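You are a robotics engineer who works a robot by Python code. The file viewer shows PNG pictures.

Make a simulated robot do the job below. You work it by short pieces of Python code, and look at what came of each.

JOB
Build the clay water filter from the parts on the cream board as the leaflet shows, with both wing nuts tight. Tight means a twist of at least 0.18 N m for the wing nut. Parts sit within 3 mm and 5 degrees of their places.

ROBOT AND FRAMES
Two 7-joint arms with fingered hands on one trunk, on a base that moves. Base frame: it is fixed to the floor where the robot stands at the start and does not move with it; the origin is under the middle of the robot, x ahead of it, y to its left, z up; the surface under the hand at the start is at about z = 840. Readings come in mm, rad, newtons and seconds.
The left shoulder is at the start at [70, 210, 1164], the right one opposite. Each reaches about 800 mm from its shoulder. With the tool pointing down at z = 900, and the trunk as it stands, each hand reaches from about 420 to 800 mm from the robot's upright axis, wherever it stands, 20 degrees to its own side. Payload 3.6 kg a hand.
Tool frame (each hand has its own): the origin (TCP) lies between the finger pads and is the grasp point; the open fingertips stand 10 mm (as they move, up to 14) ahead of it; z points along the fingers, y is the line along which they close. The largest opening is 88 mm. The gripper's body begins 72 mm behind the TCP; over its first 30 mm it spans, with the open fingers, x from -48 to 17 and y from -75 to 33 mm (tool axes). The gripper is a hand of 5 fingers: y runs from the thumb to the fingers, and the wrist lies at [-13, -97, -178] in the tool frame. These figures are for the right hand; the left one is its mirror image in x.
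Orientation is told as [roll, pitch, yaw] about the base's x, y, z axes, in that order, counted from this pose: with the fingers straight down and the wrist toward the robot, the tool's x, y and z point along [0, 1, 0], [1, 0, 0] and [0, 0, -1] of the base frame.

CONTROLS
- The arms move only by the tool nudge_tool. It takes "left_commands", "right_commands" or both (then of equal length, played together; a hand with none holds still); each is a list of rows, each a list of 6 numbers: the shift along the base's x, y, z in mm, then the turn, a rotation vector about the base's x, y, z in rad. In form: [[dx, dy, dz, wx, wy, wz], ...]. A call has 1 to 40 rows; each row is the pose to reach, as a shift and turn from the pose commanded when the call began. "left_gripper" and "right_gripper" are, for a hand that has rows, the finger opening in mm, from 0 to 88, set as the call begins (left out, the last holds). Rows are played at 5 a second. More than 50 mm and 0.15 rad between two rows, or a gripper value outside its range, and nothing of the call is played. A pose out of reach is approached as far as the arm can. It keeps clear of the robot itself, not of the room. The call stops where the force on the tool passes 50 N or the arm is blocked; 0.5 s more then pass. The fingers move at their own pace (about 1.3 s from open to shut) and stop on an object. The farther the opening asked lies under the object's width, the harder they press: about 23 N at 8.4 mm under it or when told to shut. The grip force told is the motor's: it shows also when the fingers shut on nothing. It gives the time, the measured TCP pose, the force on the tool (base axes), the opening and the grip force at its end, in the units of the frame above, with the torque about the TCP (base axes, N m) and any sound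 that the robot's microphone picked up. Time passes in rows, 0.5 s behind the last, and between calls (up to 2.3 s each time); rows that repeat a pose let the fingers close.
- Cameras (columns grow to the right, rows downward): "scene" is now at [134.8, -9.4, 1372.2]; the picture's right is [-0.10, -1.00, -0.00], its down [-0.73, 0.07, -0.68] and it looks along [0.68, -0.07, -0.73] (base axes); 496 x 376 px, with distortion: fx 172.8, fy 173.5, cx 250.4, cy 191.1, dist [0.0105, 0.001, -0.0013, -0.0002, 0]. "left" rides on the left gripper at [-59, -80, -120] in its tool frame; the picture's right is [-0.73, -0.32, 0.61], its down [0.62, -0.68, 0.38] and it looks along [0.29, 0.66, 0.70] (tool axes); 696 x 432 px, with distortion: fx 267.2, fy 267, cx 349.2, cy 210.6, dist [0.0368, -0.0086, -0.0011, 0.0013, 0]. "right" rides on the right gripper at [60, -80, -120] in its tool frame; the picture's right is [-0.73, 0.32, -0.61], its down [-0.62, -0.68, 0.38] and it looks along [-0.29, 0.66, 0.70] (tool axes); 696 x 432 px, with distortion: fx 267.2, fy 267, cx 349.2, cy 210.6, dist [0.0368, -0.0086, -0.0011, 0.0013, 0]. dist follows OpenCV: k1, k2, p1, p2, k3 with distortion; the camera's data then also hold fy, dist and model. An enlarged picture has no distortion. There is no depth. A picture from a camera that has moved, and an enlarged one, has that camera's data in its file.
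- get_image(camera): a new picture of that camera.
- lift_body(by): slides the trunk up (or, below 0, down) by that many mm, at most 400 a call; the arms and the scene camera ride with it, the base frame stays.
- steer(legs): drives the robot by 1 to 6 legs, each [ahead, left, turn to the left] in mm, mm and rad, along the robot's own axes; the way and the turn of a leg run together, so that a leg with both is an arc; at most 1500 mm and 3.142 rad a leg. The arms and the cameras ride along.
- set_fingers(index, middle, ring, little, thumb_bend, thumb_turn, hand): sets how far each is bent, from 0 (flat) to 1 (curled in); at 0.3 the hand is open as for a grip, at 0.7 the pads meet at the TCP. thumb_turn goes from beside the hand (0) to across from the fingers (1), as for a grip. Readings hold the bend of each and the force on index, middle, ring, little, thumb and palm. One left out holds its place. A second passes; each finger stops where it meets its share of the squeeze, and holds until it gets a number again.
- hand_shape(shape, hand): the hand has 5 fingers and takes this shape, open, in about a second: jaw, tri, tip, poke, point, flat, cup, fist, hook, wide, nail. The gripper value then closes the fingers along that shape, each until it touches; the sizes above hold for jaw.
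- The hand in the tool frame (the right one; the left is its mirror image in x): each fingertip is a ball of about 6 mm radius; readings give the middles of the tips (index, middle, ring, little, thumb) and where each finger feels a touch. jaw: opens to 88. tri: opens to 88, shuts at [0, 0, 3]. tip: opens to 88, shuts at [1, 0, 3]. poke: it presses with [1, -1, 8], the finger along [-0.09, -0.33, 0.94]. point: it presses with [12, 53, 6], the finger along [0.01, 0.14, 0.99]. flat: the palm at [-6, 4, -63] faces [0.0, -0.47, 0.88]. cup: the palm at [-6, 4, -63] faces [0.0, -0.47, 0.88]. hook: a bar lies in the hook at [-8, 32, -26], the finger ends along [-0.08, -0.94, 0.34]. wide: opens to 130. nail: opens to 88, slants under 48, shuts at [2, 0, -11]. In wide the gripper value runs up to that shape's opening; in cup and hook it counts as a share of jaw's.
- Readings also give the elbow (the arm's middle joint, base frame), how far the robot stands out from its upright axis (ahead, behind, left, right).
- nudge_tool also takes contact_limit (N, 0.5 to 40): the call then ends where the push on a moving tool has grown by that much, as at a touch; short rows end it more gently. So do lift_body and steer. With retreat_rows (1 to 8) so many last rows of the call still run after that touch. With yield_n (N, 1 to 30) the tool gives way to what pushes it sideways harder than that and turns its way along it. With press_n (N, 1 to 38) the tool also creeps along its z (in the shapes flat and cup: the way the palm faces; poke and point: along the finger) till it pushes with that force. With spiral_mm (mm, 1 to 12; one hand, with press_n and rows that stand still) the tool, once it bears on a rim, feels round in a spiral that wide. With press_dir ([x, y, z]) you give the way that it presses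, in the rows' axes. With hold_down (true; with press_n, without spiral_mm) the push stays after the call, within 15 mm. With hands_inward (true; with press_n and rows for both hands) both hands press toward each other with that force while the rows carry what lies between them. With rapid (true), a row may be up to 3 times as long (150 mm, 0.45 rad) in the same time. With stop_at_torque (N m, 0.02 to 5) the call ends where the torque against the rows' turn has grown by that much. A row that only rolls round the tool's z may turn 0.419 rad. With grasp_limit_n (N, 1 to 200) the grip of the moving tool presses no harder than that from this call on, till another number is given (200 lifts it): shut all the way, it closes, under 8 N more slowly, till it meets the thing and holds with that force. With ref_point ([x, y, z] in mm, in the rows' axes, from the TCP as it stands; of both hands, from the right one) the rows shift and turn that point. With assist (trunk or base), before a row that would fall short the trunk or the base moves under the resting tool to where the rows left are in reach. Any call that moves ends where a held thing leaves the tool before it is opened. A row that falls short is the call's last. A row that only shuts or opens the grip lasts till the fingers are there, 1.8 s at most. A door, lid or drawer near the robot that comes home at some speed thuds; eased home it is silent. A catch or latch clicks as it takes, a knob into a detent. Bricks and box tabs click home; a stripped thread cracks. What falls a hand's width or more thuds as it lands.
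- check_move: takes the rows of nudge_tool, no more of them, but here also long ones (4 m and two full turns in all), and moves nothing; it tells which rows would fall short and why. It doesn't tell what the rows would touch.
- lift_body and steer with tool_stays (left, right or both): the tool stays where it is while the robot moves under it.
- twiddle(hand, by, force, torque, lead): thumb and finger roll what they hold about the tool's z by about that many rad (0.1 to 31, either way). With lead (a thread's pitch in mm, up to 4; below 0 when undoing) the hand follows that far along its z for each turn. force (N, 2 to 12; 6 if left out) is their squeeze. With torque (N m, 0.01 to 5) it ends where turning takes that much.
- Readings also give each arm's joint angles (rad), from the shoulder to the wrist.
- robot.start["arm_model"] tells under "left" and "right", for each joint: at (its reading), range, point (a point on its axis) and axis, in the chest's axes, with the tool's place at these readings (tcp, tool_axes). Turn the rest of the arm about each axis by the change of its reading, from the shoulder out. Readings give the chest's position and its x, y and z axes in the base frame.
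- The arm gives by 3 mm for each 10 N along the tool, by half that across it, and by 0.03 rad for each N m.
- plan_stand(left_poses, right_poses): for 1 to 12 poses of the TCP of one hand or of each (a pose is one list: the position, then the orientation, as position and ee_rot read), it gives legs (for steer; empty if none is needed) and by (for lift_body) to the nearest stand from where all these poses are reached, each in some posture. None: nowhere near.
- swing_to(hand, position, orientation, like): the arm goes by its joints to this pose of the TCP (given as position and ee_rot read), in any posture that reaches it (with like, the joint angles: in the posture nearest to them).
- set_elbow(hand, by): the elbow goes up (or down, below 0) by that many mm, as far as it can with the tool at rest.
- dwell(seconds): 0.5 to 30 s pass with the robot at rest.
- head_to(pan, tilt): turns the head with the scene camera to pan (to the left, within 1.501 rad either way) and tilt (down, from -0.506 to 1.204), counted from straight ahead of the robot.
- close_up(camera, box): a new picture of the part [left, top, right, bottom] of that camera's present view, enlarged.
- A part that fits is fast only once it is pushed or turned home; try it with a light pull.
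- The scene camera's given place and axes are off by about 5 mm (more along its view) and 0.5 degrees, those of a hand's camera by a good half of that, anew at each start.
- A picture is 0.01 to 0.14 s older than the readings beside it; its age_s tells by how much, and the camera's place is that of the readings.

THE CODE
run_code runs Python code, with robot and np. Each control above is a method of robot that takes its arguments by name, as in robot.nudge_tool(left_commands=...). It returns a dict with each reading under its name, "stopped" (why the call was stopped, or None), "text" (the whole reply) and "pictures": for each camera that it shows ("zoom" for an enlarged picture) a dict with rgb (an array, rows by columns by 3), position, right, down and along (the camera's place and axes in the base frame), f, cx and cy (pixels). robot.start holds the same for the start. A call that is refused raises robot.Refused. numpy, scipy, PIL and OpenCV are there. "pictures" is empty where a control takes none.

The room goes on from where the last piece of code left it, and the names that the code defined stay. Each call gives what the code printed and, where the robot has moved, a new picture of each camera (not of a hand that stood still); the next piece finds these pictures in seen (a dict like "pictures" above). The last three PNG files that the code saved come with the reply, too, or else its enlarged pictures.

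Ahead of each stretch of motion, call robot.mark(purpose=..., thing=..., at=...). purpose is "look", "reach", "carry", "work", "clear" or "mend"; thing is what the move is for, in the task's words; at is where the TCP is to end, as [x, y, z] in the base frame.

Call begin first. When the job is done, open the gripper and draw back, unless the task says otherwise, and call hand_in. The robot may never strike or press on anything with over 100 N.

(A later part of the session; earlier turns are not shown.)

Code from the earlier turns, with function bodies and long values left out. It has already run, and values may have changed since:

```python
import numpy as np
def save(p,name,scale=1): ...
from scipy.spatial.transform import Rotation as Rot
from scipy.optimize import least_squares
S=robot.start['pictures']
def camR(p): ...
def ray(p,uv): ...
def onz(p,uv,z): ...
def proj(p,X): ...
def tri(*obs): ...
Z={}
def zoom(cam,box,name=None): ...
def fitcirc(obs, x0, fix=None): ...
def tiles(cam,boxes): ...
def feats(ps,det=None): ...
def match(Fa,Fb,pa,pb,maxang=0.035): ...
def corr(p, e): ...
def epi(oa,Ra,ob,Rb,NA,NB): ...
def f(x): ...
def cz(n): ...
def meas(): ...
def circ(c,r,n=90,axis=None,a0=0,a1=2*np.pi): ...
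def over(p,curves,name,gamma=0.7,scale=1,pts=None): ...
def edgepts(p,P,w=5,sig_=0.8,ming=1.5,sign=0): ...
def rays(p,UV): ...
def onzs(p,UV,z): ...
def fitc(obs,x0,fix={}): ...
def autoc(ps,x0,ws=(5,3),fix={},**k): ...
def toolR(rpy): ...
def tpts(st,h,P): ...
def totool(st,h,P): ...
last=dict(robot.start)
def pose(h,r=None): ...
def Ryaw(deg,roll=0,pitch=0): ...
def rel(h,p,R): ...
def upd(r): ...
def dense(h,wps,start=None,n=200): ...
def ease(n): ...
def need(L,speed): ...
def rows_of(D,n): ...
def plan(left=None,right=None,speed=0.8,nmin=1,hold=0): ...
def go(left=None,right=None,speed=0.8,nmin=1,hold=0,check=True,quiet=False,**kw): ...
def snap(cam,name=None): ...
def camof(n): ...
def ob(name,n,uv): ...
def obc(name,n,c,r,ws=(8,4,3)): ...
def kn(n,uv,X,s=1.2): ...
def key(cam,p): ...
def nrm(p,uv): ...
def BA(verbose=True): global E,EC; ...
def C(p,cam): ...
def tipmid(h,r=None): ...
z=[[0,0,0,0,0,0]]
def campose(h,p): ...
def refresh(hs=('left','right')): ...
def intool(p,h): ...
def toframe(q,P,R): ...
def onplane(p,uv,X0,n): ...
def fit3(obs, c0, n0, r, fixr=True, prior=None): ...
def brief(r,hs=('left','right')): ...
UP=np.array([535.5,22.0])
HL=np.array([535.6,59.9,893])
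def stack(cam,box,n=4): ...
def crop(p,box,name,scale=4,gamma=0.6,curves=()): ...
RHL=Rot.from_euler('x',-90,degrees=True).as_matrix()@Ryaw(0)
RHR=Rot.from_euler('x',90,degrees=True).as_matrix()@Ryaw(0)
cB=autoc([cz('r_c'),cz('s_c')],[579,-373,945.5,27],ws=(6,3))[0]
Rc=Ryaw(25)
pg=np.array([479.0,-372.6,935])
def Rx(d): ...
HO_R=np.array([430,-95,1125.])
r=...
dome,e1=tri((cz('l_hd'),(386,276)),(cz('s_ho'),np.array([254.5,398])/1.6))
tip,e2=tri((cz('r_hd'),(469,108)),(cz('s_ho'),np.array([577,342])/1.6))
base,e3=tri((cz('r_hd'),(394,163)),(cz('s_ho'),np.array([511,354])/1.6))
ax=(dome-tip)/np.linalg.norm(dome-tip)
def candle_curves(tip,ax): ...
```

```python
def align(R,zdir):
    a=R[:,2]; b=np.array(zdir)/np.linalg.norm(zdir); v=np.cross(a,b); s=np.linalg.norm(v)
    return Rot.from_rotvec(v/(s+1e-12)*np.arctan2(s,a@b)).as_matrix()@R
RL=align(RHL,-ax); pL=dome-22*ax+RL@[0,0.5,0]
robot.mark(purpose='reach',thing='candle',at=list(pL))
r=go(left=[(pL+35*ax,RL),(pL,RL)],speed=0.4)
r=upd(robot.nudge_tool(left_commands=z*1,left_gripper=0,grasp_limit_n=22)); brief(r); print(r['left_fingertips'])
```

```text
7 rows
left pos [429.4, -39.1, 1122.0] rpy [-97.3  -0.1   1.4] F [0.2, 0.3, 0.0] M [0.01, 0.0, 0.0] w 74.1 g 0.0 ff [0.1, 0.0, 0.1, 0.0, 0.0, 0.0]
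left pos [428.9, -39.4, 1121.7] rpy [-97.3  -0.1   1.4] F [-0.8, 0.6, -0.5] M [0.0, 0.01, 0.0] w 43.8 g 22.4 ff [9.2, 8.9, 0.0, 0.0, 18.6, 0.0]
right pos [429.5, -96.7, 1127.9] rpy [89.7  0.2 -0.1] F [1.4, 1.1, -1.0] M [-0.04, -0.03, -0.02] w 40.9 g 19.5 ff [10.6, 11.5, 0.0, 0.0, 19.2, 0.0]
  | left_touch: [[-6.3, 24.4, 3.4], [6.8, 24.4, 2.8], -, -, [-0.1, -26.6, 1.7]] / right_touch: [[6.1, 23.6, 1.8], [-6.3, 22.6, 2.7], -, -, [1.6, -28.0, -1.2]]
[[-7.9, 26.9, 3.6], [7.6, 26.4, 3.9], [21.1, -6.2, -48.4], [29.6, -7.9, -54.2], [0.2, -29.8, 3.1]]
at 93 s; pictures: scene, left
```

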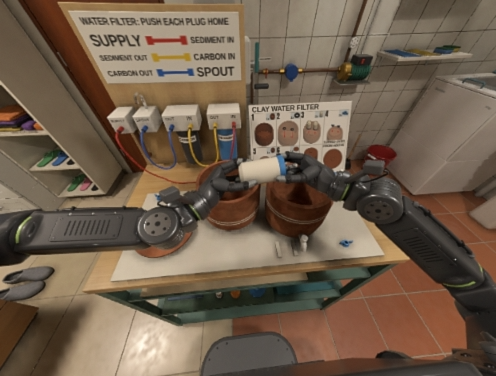

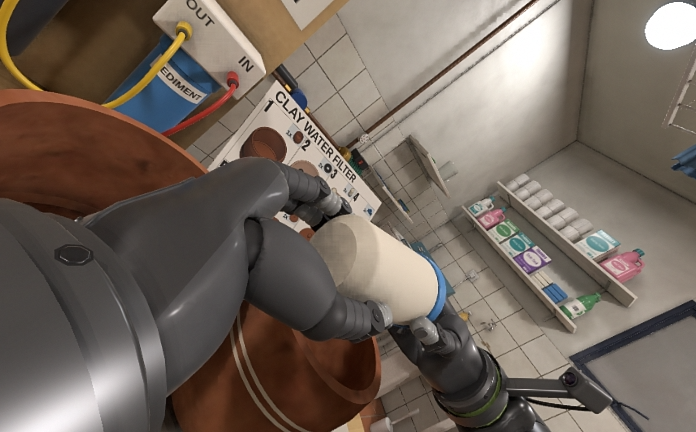

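```python
robot.mark(purpose='clear',thing='candle',at=[430,-175,1133])
r=upd(robot.nudge_tool(right_commands=z*2,right_gripper=78)); brief(r)
refresh()
p0,R0=pose('right')
r=go(right=[(p0+[0,-80,8],R0)],speed=0.6)
robot.mark(purpose='carry',thing='candle',at=[535.6,60,968])
Rl=Ryaw(-45)
r=go(left=[([470,10,1140],Rx(-55)@Ryaw(-15)),([535.6,60,1135],Rl)],speed=0.65,hold=2)
refresh()
```

```text
left pos [429.1, -39.2, 1121.5] rpy [-97.2  -0.1   1.4] F [0.4, -0.3, -0.3] M [0.03, -0.01, 0.0] w 40.4 g 22.2 ff [8.2, 8.9, 0.1, 0.0, 16.8, 0.1]
right pos [429.5, -96.7, 1128.3] rpy [89.8  0.2 -0.1] F [-0.1, -0.7, 0.5] M [0.01, 0.0, 0.0] w 79.3 g 0.1 ff [0.0, 0.1, 0.0, 0.0, 0.1, 0.0]
  | left_touch: [[-6.9, 23.6, 2.3], [7.8, 24.0, 3.3], -, -, [0.8, -27.3, 3.4]]
5 rows
right pos [428.9, -176.6, 1135.9] rpy [89.8  0.2 -0.1] F [-0.7, 0.4, -0.4] M [-0.04, 0.02, -0.04] w 79.3 g 0.0 ff [0.1, 0.1, 0.0, 0.1, 0.0, 0.0]
24 rows
left pos [535.8, 57.7, 1136.9] rpy [ -0.4  -0.3 -44.9] F [-0.3, 1.3, -1.9] M [-0.01, 0.01, -0.01] w 38.2 g 22.0 ff [11.3, 11.4, 0.0, 0.0, 22.0, 0.1]
  | left_touch: [[-5.5, 23.7, 3.2], [7.2, 23.4, 2.1], -, -, [0.0, -26.8, 1.6]]
at 102 s; pictures: scene, right, left
```

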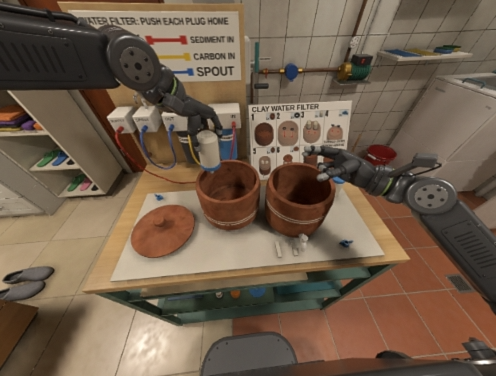

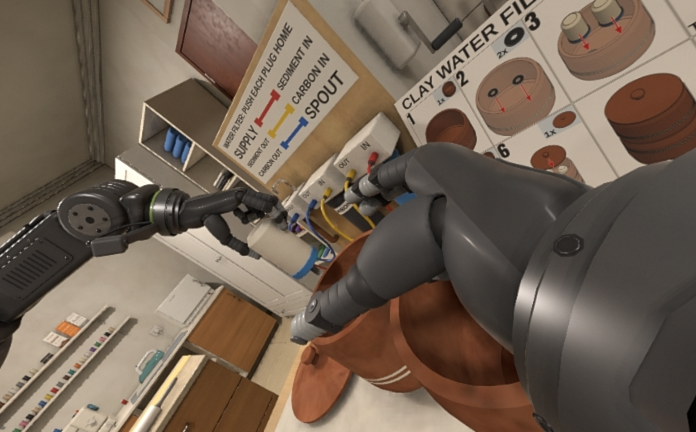

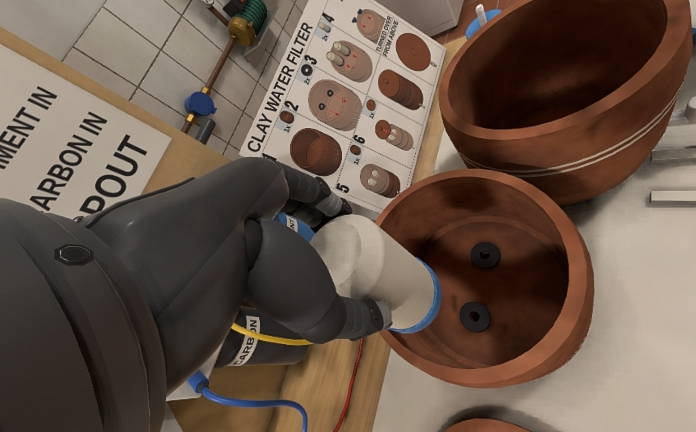

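```python
zoom('scene',[170,115,270,205],'s_c1'); zoom('right',[235,205,375,315],'r_c1'); zoom('left',[300,160,610,400],'l_c1')
P,R=pose('left'); tip0=P+R@[0,-1,102]; ax0=-R[:,2]
for n,fn,sc in (('s_c1','a.png',1.6),('r_c1','b.png',1.2),('l_c1','c.png',1.3)): over(cz(n),candle_curves(tip0,ax0)+[circ([*UP,1012.2],87)],fn,gamma=0.7,scale=sc)
```

```text
at 102 s; pictures: a.png, b.png, c.png
```

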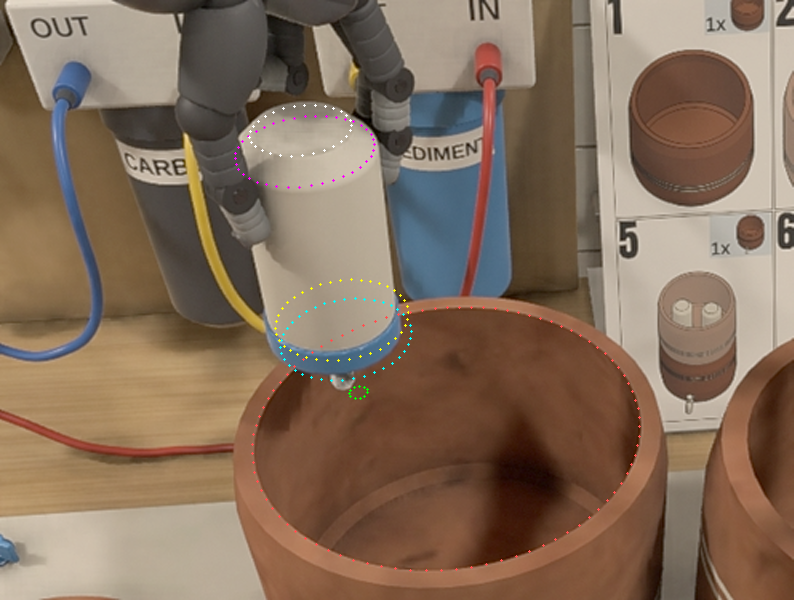

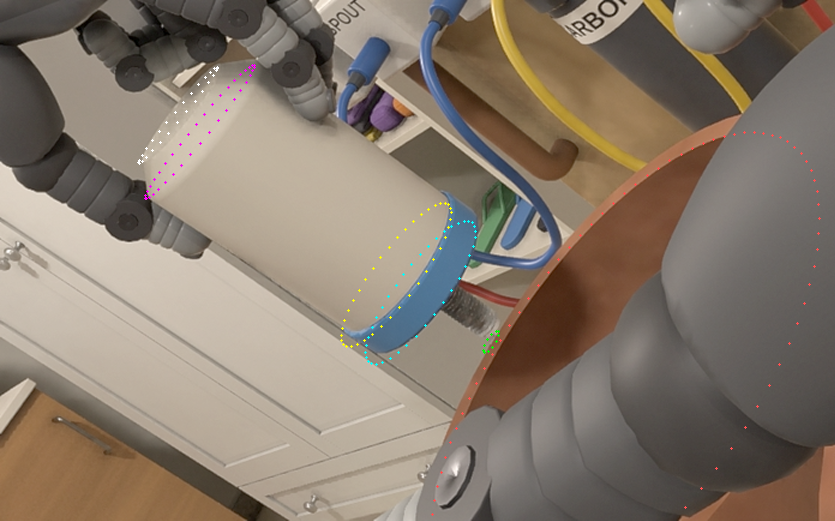

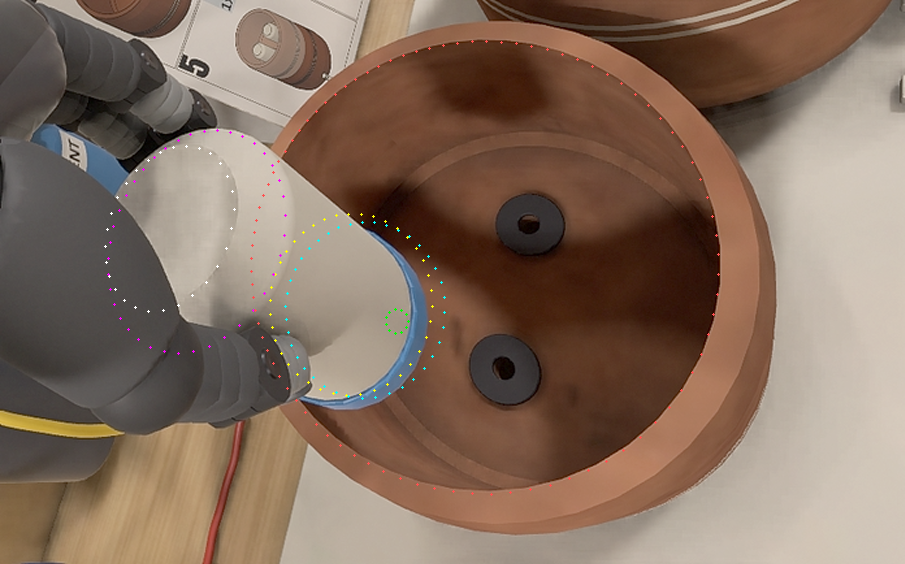

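```python
def sil(p,A,ax,s0,s1,r,n=20):
    o=np.array(p['position']); v=o-A; v-=ax*(v@ax); D=np.linalg.norm(v); e=v/D; f_=np.cross(ax,e); c=r/D; out=[]
    for sg in (1,-1): out.append(A+np.outer(np.linspace(s0,s1,n),ax)+r*(c*e+sg*np.sqrt(1-c*c)*f_))
    return out
def raydist(o,d,A,ax):
    n=np.cross(d,ax); return np.abs(n@(A-o))/np.linalg.norm(n,axis=1)
def arc(p,c,ax,r,far,n=40,half=1.25):
    v=np.array(p['position'])-c; v-=ax*(v@ax); e=v/np.linalg.norm(v)*(-1 if far else 1); f_=np.cross(ax,e); a=np.linspace(-half,half,n)
    return c+r*(np.outer(np.cos(a),e)+np.outer(np.sin(a),f_))
def shifted(p,t): q=dict(p); q['position']=p['position']+t; return q
def fitcandle(ps,tip,ax,fixed=(),ws=(7,4,3),sp=1.0,extra=()):
    tip=np.array(tip,float); ax=np.array(ax,float)/np.linalg.norm(ax); Tt=np.zeros((len(ps),3))
    for w in ws:
        L=[];Cc=[];Fx=[]
        for i,p0 in enumerate(ps):
            p=shifted(p0,Tt[i])
            for l in sil(p,tip,ax,44,112,25): L.append((i,edgepts(p,l,w),25))
            el=abs((p['position']-tip)@ax)/np.linalg.norm(p['position']-tip)
            if el<0.45:
                for l in sil(p,tip,ax,4,22,4.8,8): L.append((i,edgepts(p,l,w),4.8))
            above=(p['position']-tip-30*ax)@ax>0
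            Cc.append((i,edgepts(p,arc(p,tip+30.5*ax,ax,27,not above,30),w),30.5,27))
            for j,c,r,n in fixed:
                if j==i: Fx.append((i,edgepts(p,circ(c,r,60,n),w),np.array(c,float),r,np.array(n if n is not None else [0,0,1.])))
        u=np.cross(ax,[.3,.9,.31]); u/=np.linalg.norm(u); v=np.cross(ax,u)
        Lr=[(i,rays(ps[i],e)[1],r) for i,e,r in L if len(e)]; Cr=[(i,rays(ps[i],e)[1],s_,r) for i,e,s_,r in Cc if len(e)]; Fr=[(i,rays(ps[i],e)[1],c,r,n) for i,e,c,r,n in Fx if len(e)]
        Er=[(i,ray(ps[i],uv)[1],s_) for i,uv,s_ in extra]
        def cres(o,d,c,n,r):
            t=((c-o)@n)/(d@n); X=o+d*t[:,None]; rad=X-c; l=np.linalg.norm(rad,axis=1); tg=np.cross(n,rad/l[:,None]); m=np.cross(d,tg); m/=np.linalg.norm(m,axis=1)[:,None]
            return (l-r)*np.abs(np.sum(m*rad/l[:,None],1))
        def f(x):
            A=x[:3]; a=ax+x[3]*u+x[4]*v; a/=np.linalg.norm(a); T_=x[5:].reshape(-1,3); O=[p['position']+t for p,t in zip(ps,T_)]
            res=[raydist(O[i],d,A,a)-r for i,d,r in Lr]+[cres(O[i],d,A+s_*a,a,r) for i,d,s_,r in Cr]+[cres(O[i],d,c,n,r) for i,d,c,r,n in Fr]
            res=np.concatenate(res)/0.25; res=np.sign(res)*np.sqrt(np.log1p(res**2))*0.5
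            ex=[np.cross(d,A+s_*a-O[i])/0.6 for i,d,s_ in Er]
            return np.concatenate([res,T_.ravel()/sp]+ex)
        s=least_squares(f,np.r_[tip,0,0,Tt.ravel()]); x=s.x; tip=x[:3]; ax=ax+x[3]*u+x[4]*v; ax/=np.linalg.norm(ax); Tt=x[5:].reshape(-1,3)
    return tip,ax,Tt
ps=[cz('s_c1'),cz('r_c1'),cz('l_c1')]
t0,e=tri((ps[0],np.array([343,383])/1.6),(ps[1],np.array([494,331])/1.2)); d0,e2=tri((ps[0],np.array([304,129])/1.6),(ps[2],np.array([173,229])/1.3)); print(t0,e,d0,e2)
RIM=[*UP,1012.2]
fx=[(0,RIM,86.9,None),(2,RIM,86.9,None),(1,RIM,95.9,None),(2,[536,58.8,896.3],16.8,None),(2,[535.2,-16.6,896.3],16.8,None)]
tip,ax,Tt=fitcandle(ps,t0,d0-t0,fx); print(tip,ax,np.degrees(np.arccos(ax[2])),Tt)
for i,(fn,sc) in enumerate((('a.png',1.6),('b.png',1.2),('c.png',1.3))): over(shifted(ps[i],Tt[i]),candle_curves(tip,ax)+[np.vstack([circ(RIM,87),circ([536,58.8,896.3],5.5,12),circ([535.2,-16.6,896.3],5.5,12)])],fn,gamma=0.7,scale=sc)
P,R=pose('left'); print('TCP',P,P+Tt[2],'tip in tool',R.T@(tip-P-Tt[2]),R.T@ax)
```

```text
[ 541.523   65.564 1033.75 ] [0.7, 0.7] [ 532.022   59.049 1159.731] [1.3, 1.3]
[ 540.987   66.731 1036.303] [-0.076 -0.071  0.995] 5.965918942094156 [[-0.288  0.628  0.43 ]
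 [-0.969  0.933  0.753]
 [ 0.382  0.965  0.085]]
TCP [ 534.24   58.67 1137.88] [ 534.622   59.635 1137.965] tip in tool [ 10.16   -1.111 101.596] [-0.11   0.002 -0.994]
at 102 s; pictures: a.png, b.png, c.png
```

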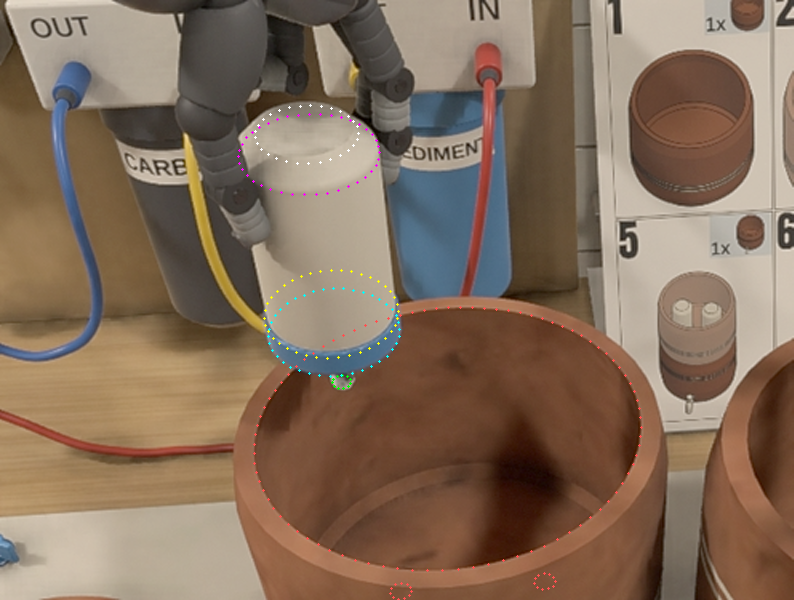

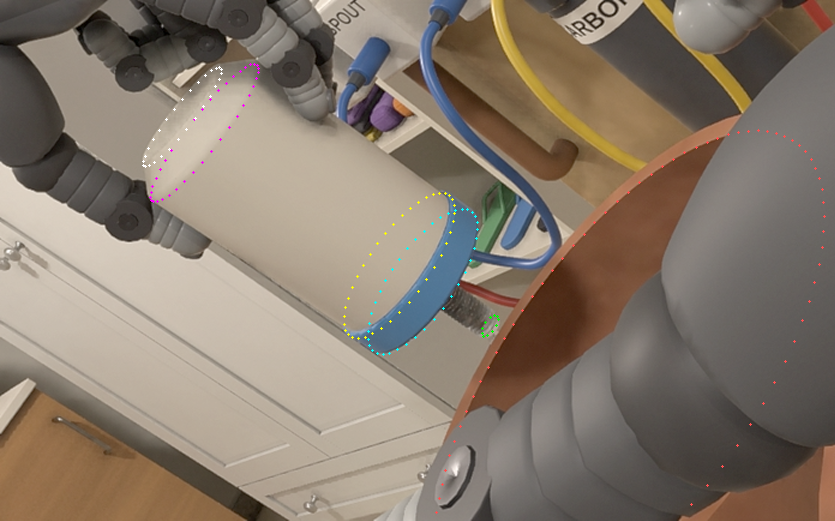

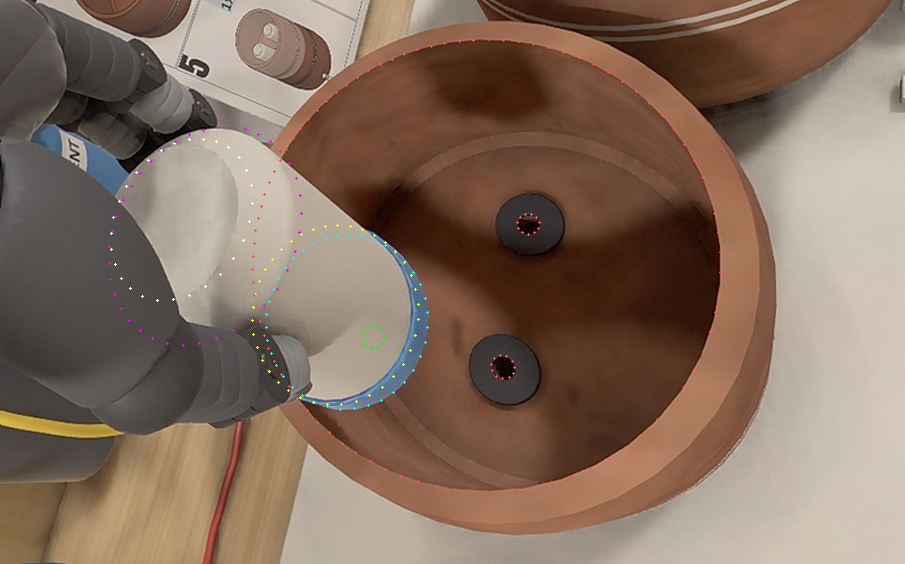

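```python
def rot_between(a,b):
    a=np.array(a,float)/np.linalg.norm(a); b=np.array(b,float)/np.linalg.norm(b); v=np.cross(a,b); s=np.linalg.norm(v); return Rot.from_rotvec(v/(s+1e-12)*np.arctan2(s,a@b)).as_matrix()
P,R=pose('left'); Ptrue=P+Tt[2]
ax1=ax.copy(); ax1[:2]*=0.92
dR=rot_between(ax1,[0,0,1]); off=dR@(tip-Ptrue)   # tip from TCP once upright
Rn=dR@R
def tcp_for(tipxyz): return np.array(tipxyz)-off-Tt[2]   # in the frame of the present reading
tx=[535.8,59.3]
r=go(left=[(tcp_for([*tx,985]),Rn),(tcp_for([*tx,904]),Rn)],speed=0.45)
rows=[[0,0,-d,0,0,0] for d in np.r_[np.arange(3,15,2.),np.arange(17,42,4.)]]
r=upd(robot.nudge_tool(left_commands=rows,contact_limit=5)); brief(r,['left']); print('tip z',r['left_position'][2]+off[2])
```

```text
8 rows
left pos [537.6, 58.2, 1005.4] rpy [ -5.5   0.1 -44.9] F [0.9, -0.3, -1.8] M [-0.03, 0.0, 0.03] w 38.2 g 21.6 ff [11.4, 11.5, 0.0, 0.0, 22.1, 0.0]
  | left_touch: [[-6.0, 24.5, 3.5], [7.8, 23.9, 3.5], -, -, [0.5, -27.3, 2.5]]
STOPPED: stopped in row 13 (left hand): the force on the tool changed by as much as was asked; the commanded pose now lies on the row's line, as far along as the tool got
left pos [537.8, 57.5, 966.8] rpy [ -5.5   0.1 -44.9] F [0.0, -0.1, -0.3] M [-0.03, 0.01, 0.0] w 37.8 g 21.9 ff [12.2, 11.4, 0.0, 0.1, 21.8, 0.0]
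  | left_touch: [[-7.1, 23.0, 2.3], [6.2, 23.9, 3.8], -, -, [0.0, -26.8, 2.5]]
tip z 864.695636795823
at 107 s; pictures: scene, left
```

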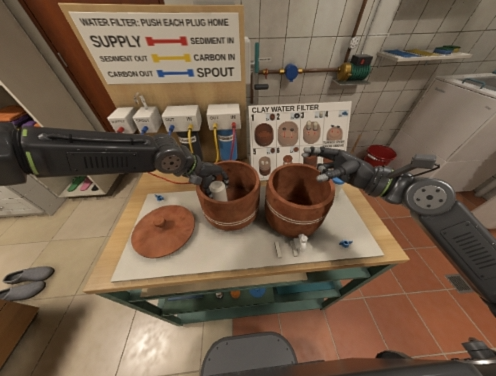

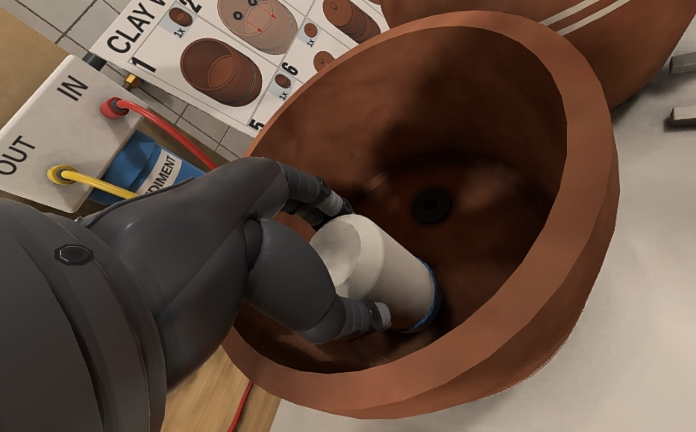

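```python
robot.mark(purpose='work',thing='candle',at=[537.8,57.5,966])
r=upd(robot.nudge_tool(left_commands=z*7,press_n=18,press_dir=[0,0,-1])); brief(r,['left'])
rows=[[0,0,d,0,0,0] for d in (2,4,5.5,7,8,9,10,10,10)]
r=upd(robot.nudge_tool(left_commands=rows)); brief(r,['left'])
```

```text
left pos [538.0, 56.8, 966.8] rpy [ -5.4  -0.2 -44.9] F [-0.6, 1.0, 15.6] M [0.05, 0.06, -0.03] w 37.9 g 22.1 ff [12.5, 11.5, 0.1, 0.0, 23.5, 0.0]
  | left_touch: [[-6.7, 23.6, 3.2], [7.0, 23.6, 3.0], -, -, [-0.5, -26.4, 2.2]]
left pos [537.9, 57.6, 967.9] rpy [ -5.4   0.1 -44.9] F [-1.0, -0.4, -1.4] M [0.01, -0.05, 0.03] w 37.9 g 22.2 ff [12.2, 10.3, 0.0, 0.1, 21.6, 0.1]
  | left_touch: [[-7.4, 22.8, 2.3], [6.3, 23.8, 3.8], -, -, [-1.1, -26.7, 1.7]]
at 111 s; pictures: scene
```

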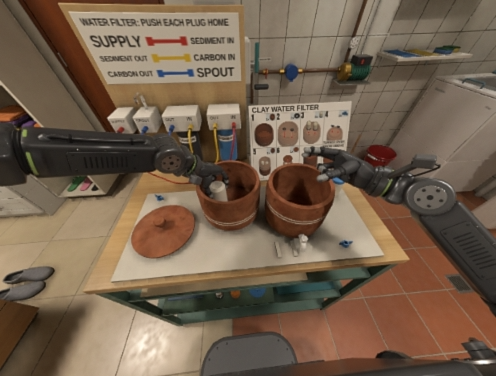

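```python
rows=[[0,0,d,0,0,0] for d in (1,2,3,4,5,5,5)]
r=upd(robot.nudge_tool(left_commands=rows,contact_limit=5)); brief(r,['left'])
refresh(['left']); print(last['left_position'])
```

```text
left pos [537.7, 59.0, 972.2] rpy [ -5.4   0.1 -44.9] F [0.5, -0.3, -1.0] M [-0.02, -0.04, 0.03] w 37.8 g 22.4 ff [12.1, 10.4, 0.0, 0.0, 22.0, 0.0]
  | left_touch: [[-6.5, 23.0, 3.1], [6.9, 24.1, 3.9], -, -, [-0.1, -26.6, 1.8]]
[536.96, 59.01, 973.73]
at 113 s; pictures: scene, left
```

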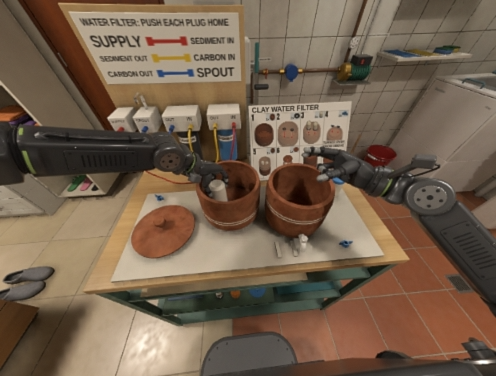

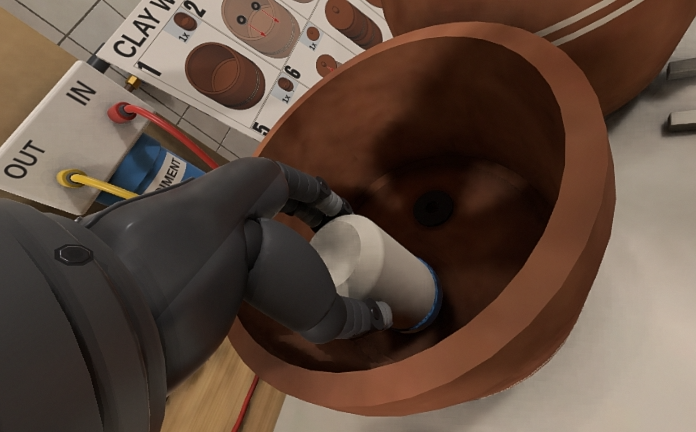

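```python
zoom('left',[295,170,500,350],'l_c2'); zoom('scene',[180,150,265,235],'s_c2')
P,R=pose('left'); tipn=P+off; ps=[cz('s_c2'),cz('l_c2')]
t2,a2,T2=fitcandle(ps,tipn,[0,0,1],[(0,RIM,86.9,None),(1,[535.2,-16.6,896.3],16.8,None)]); print(tipn,t2,a2,T2)
over(shifted(ps[1],T2[1]),candle_curves(t2,a2),'a.png',gamma=0.5)
p=Z['r_hd']; crop(p,[360,70,510,200],'b.png',scale=5,gamma=2.5)
over(cz('l_w'),[],'c.png',gamma=0.5)
zoom('left',[330,0,696,200],'l_tmp')
print('board',[onz(C(S['scene'],'scene'),uv,851) for uv in [(111,281),(383,255),(146,194)]],'table',[onz(C(S['scene'],'scene'),uv,840) for uv in [(84,291),(409,259)]])
print('leaflet',[onz(C(S['scene'],'scene'),uv,840) for uv in [(252,181),(344,177)]])
q=cz('s_lid'); lid=np.array([(90,340),(110,265),(180,180),(280,115),(420,80),(520,100),(580,165),(595,225),(560,330),(470,415),(350,478),(240,499),(150,472),(105,415)])/1.5
lid_l=[(452,420),(457,340),(490,285),(540,240),(610,205),(690,188)]
print('lid',fitc([(q,lid),(C(Z['l_h1'],'left'),lid_l)],[490,232,865,98]))
print('knob',[onz(q,np.array([313,207])/1.5,zz) for zz in (890,900,910)])
```

```text
[536.161  59.458 871.626] [534.562  58.64  875.107] [0.01 0.01 1.  ] [[-0.311  0.6    0.687]
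 [ 0.784 -0.654 -0.793]]
board [array([328.593, 361.056, 851.   ]), array([ 324.544, -433.108,  851.   ]), array([656.875, 369.006, 851.   ])] table [array([313.891, 430.017, 840.   ]), array([ 309.527, -512.034,  840.   ])]
leaflet [array([702.053, -70.385, 840.   ]), array([ 685.498, -489.001,  840.   ])]
lid (array([476.696, 249.109, 865.71 ,  98.869]), 0.3440635451279874, 20)
knob [array([490.398, 258.859, 890.   ]), array([483.161, 253.222, 900.   ]), array([475.923, 247.585, 910.   ])]
at 113 s; pictures: a.png, b.png, c.png
```

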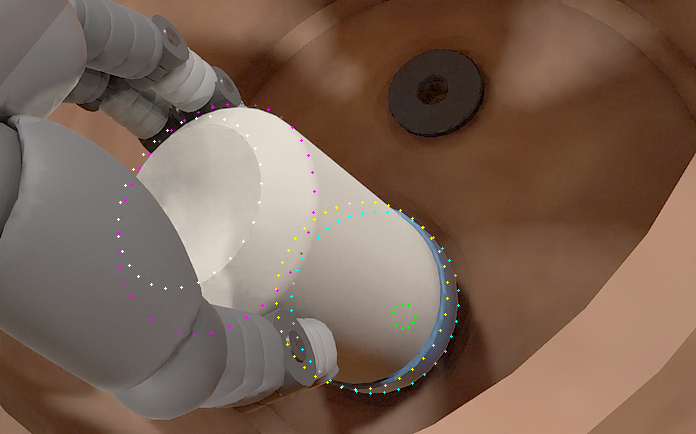

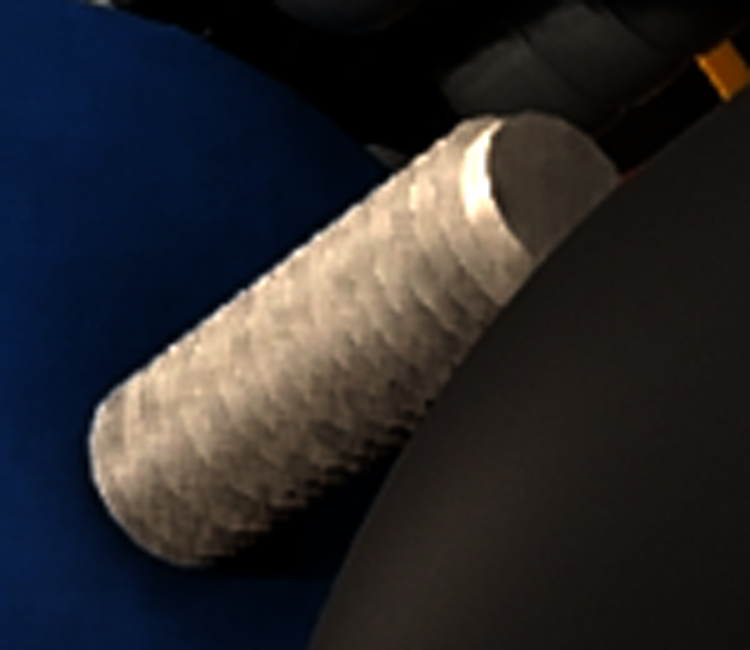

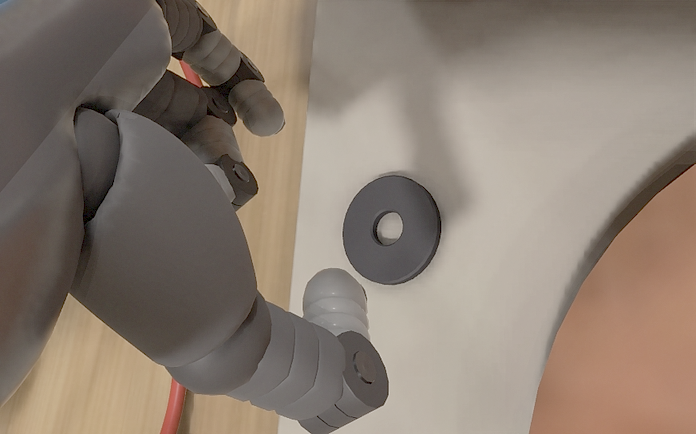

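```python
r=upd(robot.nudge_tool(left_commands=[[-0.3,0,-3,0,0,0]]+[[-0.3,0,-5,0,0,0]]*9,press_n=30,press_dir=[0,0,-1])); brief(r,['left'])
zz=r['left_position'][2]
r=upd(robot.nudge_tool(left_commands=[[0,0,d,0,0,0] for d in (4,8,11,13,15,16,17,17,17)])); brief(r,['left'])
```

```text
left pos [539.0, 57.1, 957.9] rpy [ -5.4  -0.5 -44.9] F [-2.3, 0.2, 23.0] M [0.02, 0.07, -0.04] w 38.8 g 21.6 ff [12.6, 12.3, 0.1, 0.1, 24.4, 0.0]
  | left_touch: [[-6.7, 23.4, 3.0], [6.9, 23.1, 1.0], -, -, [-1.5, -27.6, 3.2]]
left pos [537.5, 59.2, 962.0] rpy [ -5.4   0.1 -44.9] F [0.3, -0.7, -1.6] M [0.01, -0.01, 0.03] w 38.2 g 21.9 ff [11.9, 10.6, 0.1, 0.0, 21.6, 0.1]
  | left_touch: [[-6.7, 22.8, 3.0], [7.4, 22.7, 3.2], -, -, [-0.9, -27.5, 2.5]]
at 117 s; pictures: scene, left
```

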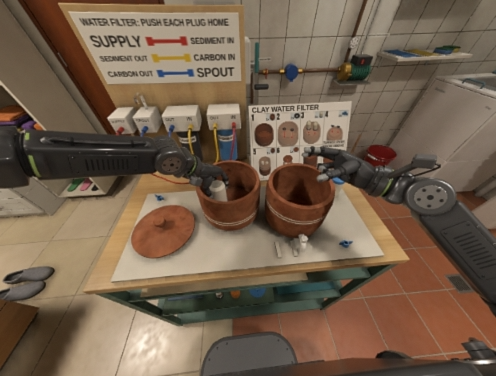

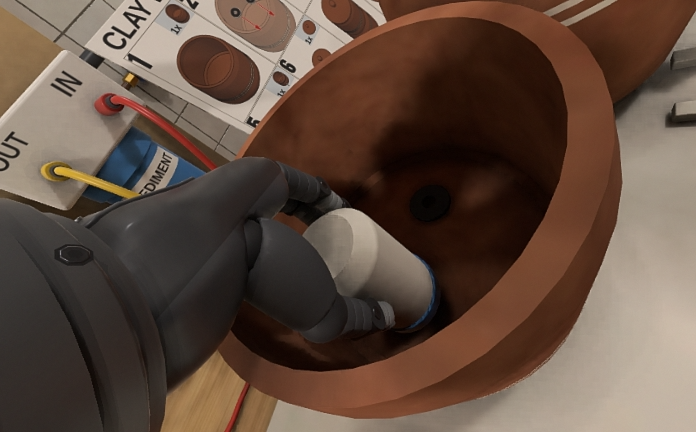

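```python
r=upd(robot.nudge_tool(left_commands=[[0,0,-d,0,0,0] for d in (2,3.5,5,6,7,8)],contact_limit=3)); brief(r,['left'])
robot.mark(purpose='clear',thing='candle',at=[430,30,1125])
r=upd(robot.nudge_tool(left_commands=z*2,left_gripper=55)); brief(r,['left'])
refresh(); p0,R0=pose('left')
r=go(left=[(p0+[0,-1,45],R0),(p0+[-8,-6,95],R0)],speed=0.5)
robot.mark(purpose='reach',thing='candle',at=[cB[0],cB[1],935])
refresh(); snap('left','l_c3'); zoom('left',[330,130,600,400],'l_c3z')
Rc=Ryaw(25)
r=go(left=[([490,50,1115],Rx(-45)@Ryaw(-20)),([430,30,1125],RHL)],right=[([510,-320,1110],Rx(35)@Ryaw(15)),([cB[0],cB[1],1040],Rc),([cB[0],cB[1],1000],Rc)],left_gripper=76,speed=0.85)
refresh(['right']); zoom('right',[230,170,430,380],'r_cB'); q=cz('r_cB')
x=autoc([q],cB,ws=(12,6,3),fix={2:cB[2]}); print(x); over(q,[circ(x[0][:3],x[0][3],40)],'a.png',gamma=0.6); over(cz('l_c3z'),candle_curves(np.r_[HL[:2],866.3],np.array([0,0,1.])),'b.png',gamma=0.5)
```

```text
STOPPED: stopped in row 5 (left hand): the force on the tool changed by as much as was asked; the commanded pose now lies on the row's line, as far along as the tool got
left pos [536.8, 58.6, 959.6] rpy [ -5.4   0.  -44.9] F [-0.1, -0.9, 0.1] M [-0.03, -0.04, -0.01] w 38.7 g 21.3 ff [12.1, 10.8, 0.0, 0.1, 21.5, 0.0]
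  | left_touch: [[-7.4, 22.5, 2.9], [7.2, 22.9, 2.3], -, -, [-0.7, -27.2, 3.7]]
left pos [536.7, 58.6, 959.4] rpy [ -5.4   0.1 -44.9] F [0.2, 0.8, 0.3] M [0.03, -0.02, -0.01] w 55.2 g 0.0 ff [0.0, 0.0, 1.1, 0.1, 0.1, 0.0]
  | left_touch: [-, -, [18.1, 0.0, -27.7], -, -]
6 rows
left pos [530.1, 52.8, 1054.7] rpy [ -5.4   0.1 -44.9] F [-0.4, -0.5, 0.1] M [0.03, -0.02, 0.01] w 55.2 g 0.1 ff [0.0, 0.0, 0.0, 0.0, 0.1, 0.0]
16 rows
left pos [431.0, 31.7, 1124.3] rpy [-90.4   0.3   0.3] F [0.0, 0.6, -0.5] M [0.04, 0.02, 0.01] w 76.5 g 0.1 ff [0.1, 0.0, 0.0, 0.1, 0.0, 0.1]
right pos [577.8, -374.7, 1002.2] rpy [-0.2 -0.1 24.8] F [-0.2, 0.5, 0.0] M [0.01, -0.02, 0.0] w 79.3 g 0.2 ff [0.0, 0.1, 0.0, 0.0, 0.0, 0.0]
(array([ 578.17 , -372.847,  945.655,   27.062]), 0.16, 113)
at 126 s; pictures: scene, right, left, a.png, b.png
```

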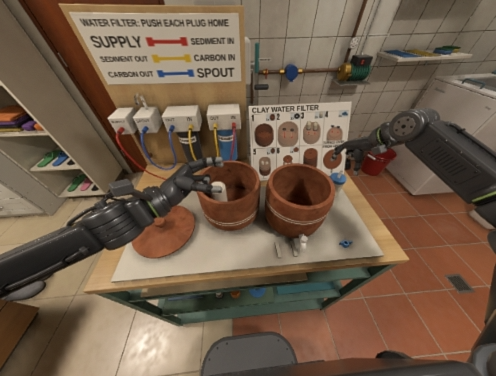

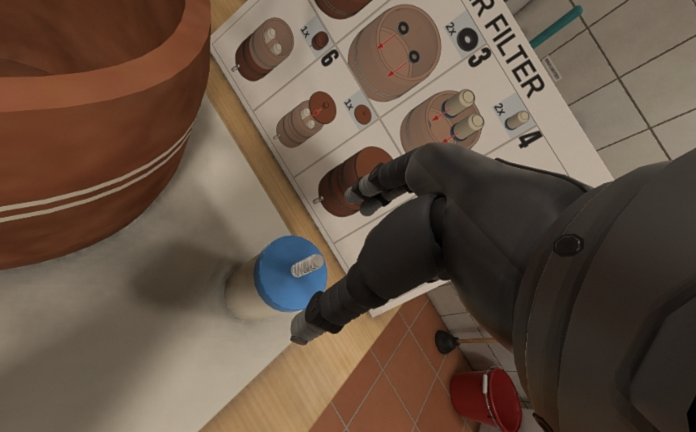

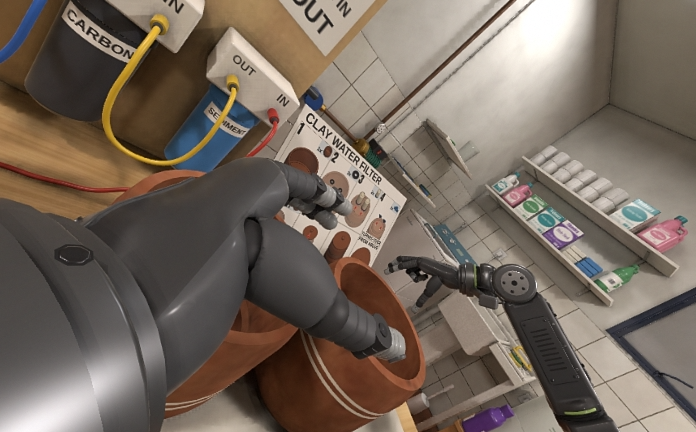

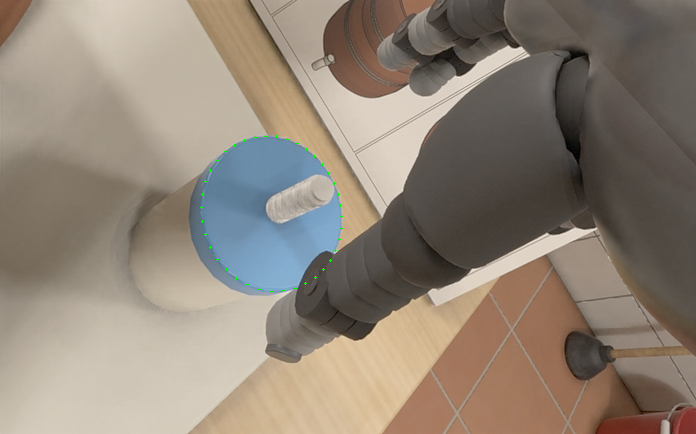

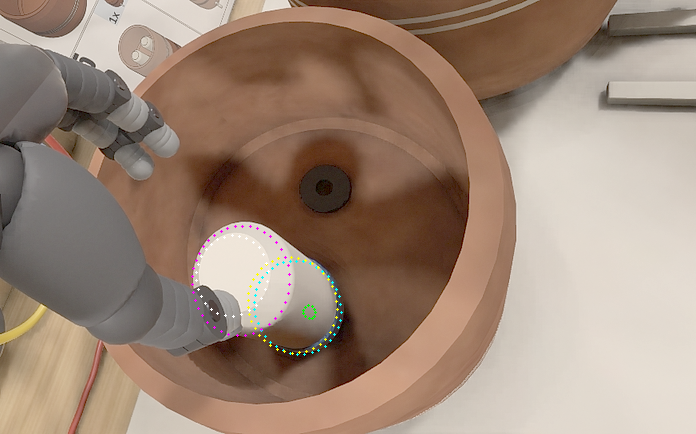

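```python
pg=np.array([x[0][0],x[0][1],935.5]); 
r=go(right=[(pg,Rc)],speed=0.45)
r=upd(robot.nudge_tool(right_commands=z*1,right_gripper=0,grasp_limit_n=23)); brief(r,['right'])
robot.mark(purpose='carry',thing='candle',at=list(HO_R))
r=go(right=[([577,-373,985],Rc),([545,-365,1095],Rx(25)@Ryaw(15)),([465,-250,1128],Rx(72)@Ryaw(3)),(HO_R,RHR)],speed=0.7,hold=2)
refresh()
zoom('scene',[195,105,335,210],'s_ho2'); zoom('left',[270,160,470,370],'l_hd2'); zoom('right',[230,170,430,360],'r_hd2')
P,R=pose('right'); ps=[cz('s_ho2'),cz('r_hd2'),cz('l_hd2')]
tip,ax,Tt=fitcandle(ps,P+[-0.3,-43,7],[-0.032,0.992,-0.126],ws=(12,7,4,3)); print(tip,ax,Tt)
for i,(fn,sc) in enumerate((('a.png',1.6),('b.png',1),('c.png',1))): over(shifted(ps[i],Tt[i]),candle_curves(tip,ax),fn,gamma=0.8,scale=sc)
```

```text
5 rows
right pos [578.8, -372.9, 936.9] rpy [-0.1 -0.1 24.8] F [-0.1, -0.4, 0.5] M [-0.03, 0.02, 0.0] w 79.3 g 0.0 ff [0.0, 0.1, 0.1, 0.0, 0.0, 0.0]
right pos [577.6, -372.6, 936.2] rpy [-0.1 -0.1 24.8] F [0.6, 0.2, -0.1] M [-0.01, 0.01, 0.01] w 40.8 g 23.3 ff [11.0, 12.3, 0.0, 0.0, 22.6, 0.0]
  | right_touch: [[7.1, 23.4, 3.6], [-7.0, 23.8, 2.8], -, -, [0.3, -28.8, -0.9]]
23 rows
right pos [430.1, -96.0, 1125.0] rpy [89.7  0.1  0.2] F [0.3, -0.1, -0.9] M [-0.01, 0.02, -0.01] w 39.8 g 23.0 ff [11.5, 12.8, 0.0, 0.1, 22.9, 0.1]
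  | right_touch: [[7.2, 24.3, 2.6], [-7.2, 24.4, 3.0], -, -, [-0.3, -27.5, -0.5]]
[ 433.118 -137.704 1124.349] [-0.071  0.997 -0.03 ] [[-1.022 -0.978 -1.482]
 [-0.075  1.191  0.302]
 [ 1.097 -0.214  1.18 ]]
at 135 s; pictures: scene, right, a.png, b.png, c.png
```

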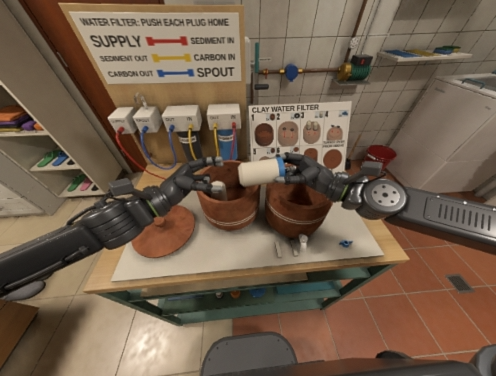

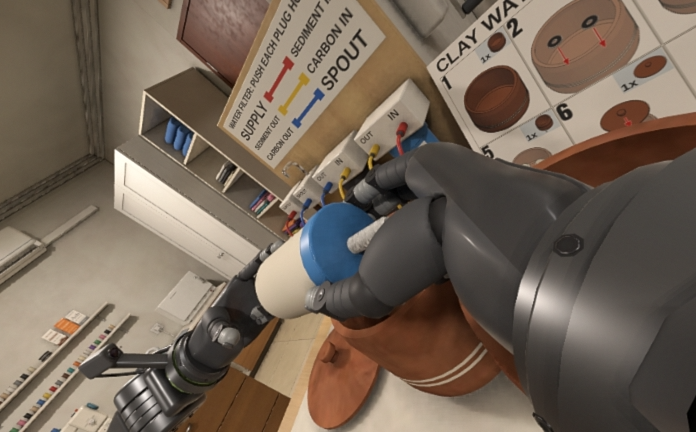

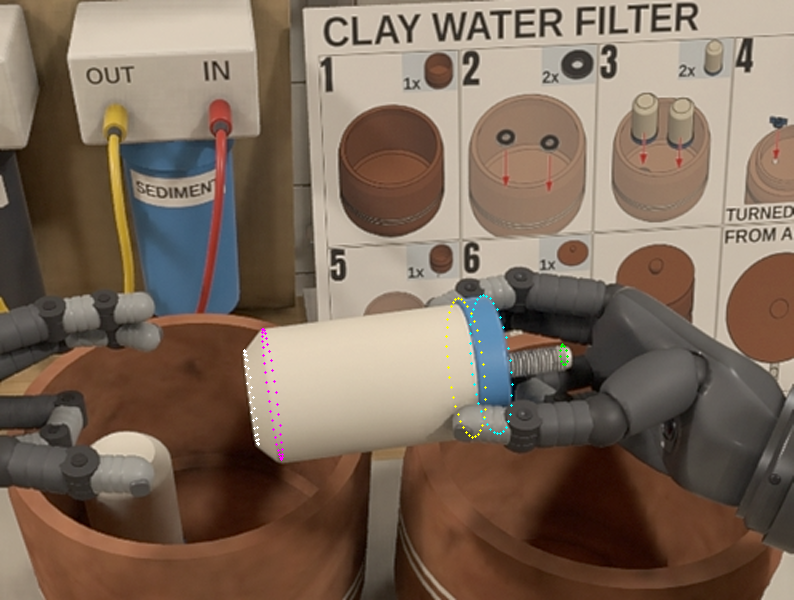

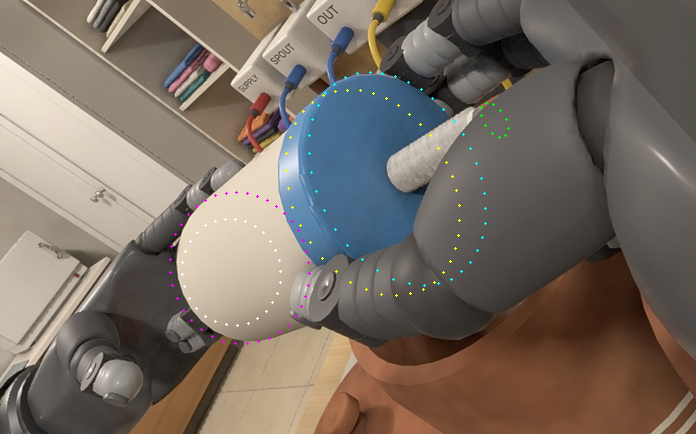

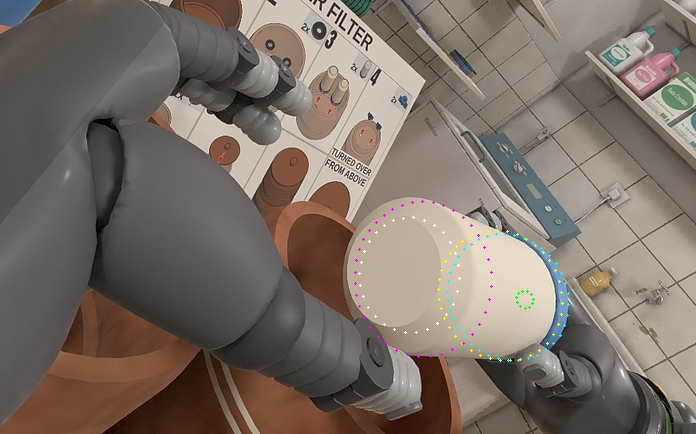

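```python
dome,e1=tri((ps[2],(394,271)),(ps[0],np.array([251,398])/1.6)); base,e3=tri((ps[1],(403,172)),(ps[0],np.array([505,363])/1.6))
ax=(dome-base)/np.linalg.norm(dome-base); print(dome,e1,base,e3,ax)
RL=align(RHL,-ax); pL=dome-21*ax+RL@[0,0.5,0]
robot.mark(purpose='reach',thing='candle',at=list(pL))
r=go(left=[(pL+35*ax,RL),(pL,RL)],speed=0.4)
r=upd(robot.nudge_tool(left_commands=z*1,left_gripper=0,grasp_limit_n=23)); brief(r)
assert r['left_gripper_width']>36 and min(r['left_finger forces'][:2])>5
robot.mark(purpose='clear',thing='candle',at=[430,-175,1133])
r=upd(robot.nudge_tool(right_commands=z*2,right_gripper=78))
p0,R0=pose('right')
r=go(right=[(p0+[0,-80,8],R0)],speed=0.6)
robot.mark(purpose='carry',thing='candle',at=[535.3,-16,968])
Rl=Ryaw(-10)
refresh()
r=go(left=[([470,0,1142],Rx(-55)@Ryaw(-5)),([535.3,-12,1137],Rl)],speed=0.65,hold=2)
refresh()
```

```text
[ 427.065  -13.222 1117.493] [2.0, 2.0] [ 428.821 -112.195 1126.172] [1.3, 1.3] [-0.018  0.996 -0.087]
6 rows
left pos [429.7, -36.9, 1123.2] rpy [-95.   -0.2   0.8] F [0.6, -1.3, 0.8] M [0.0, -0.01, 0.0] w 76.5 g 0.1 ff [0.0, 0.0, 0.0, 0.0, 0.1, 0.1]
left pos [429.6, -37.0, 1123.3] rpy [-95.   -0.3   0.8] F [0.0, 0.2, 0.0] M [-0.02, -0.07, -0.04] w 39.3 g 22.9 ff [10.9, 11.3, 0.1, 0.0, 23.0, 0.0]
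right pos [430.3, -96.3, 1125.1] rpy [89.7  0.1  0.2] F [0.9, 0.4, -1.3] M [-0.05, 0.04, -0.05] w 40.0 g 23.4 ff [11.7, 15.5, 0.0, 0.0, 23.6, 0.0]
  | left_touch: [[-7.4, 23.3, 2.9], [7.5, 24.1, 2.5], -, -, [0.0, -27.3, 3.0]] / right_touch: [[5.7, 24.6, 1.5], [-6.8, 23.9, 3.7], -, -, [-1.0, -27.7, -1.3]]
5 rows
right pos [431.3, -176.4, 1133.6] rpy [90.   0.   0.2] F [-0.5, -0.9, -0.1] M [-0.01, 0.02, 0.0] w 77.7 g 0.1 ff [0.0, 0.0, 0.1, 0.0, 0.0, 0.1]
22 rows
left pos [538.0, -14.4, 1138.2] rpy [ -0.2   0.1 -10.1] F [-0.1, 0.1, -1.8] M [0.01, 0.04, 0.01] w 37.9 g 22.8 ff [11.1, 12.1, 0.0, 0.0, 22.7, 0.0]
  | left_touch: [[-7.3, 22.7, 2.5], [6.5, 23.9, 4.6], -, -, [0.9, -26.3, 2.7]]
at 148 s; pictures: scene, right, left
```

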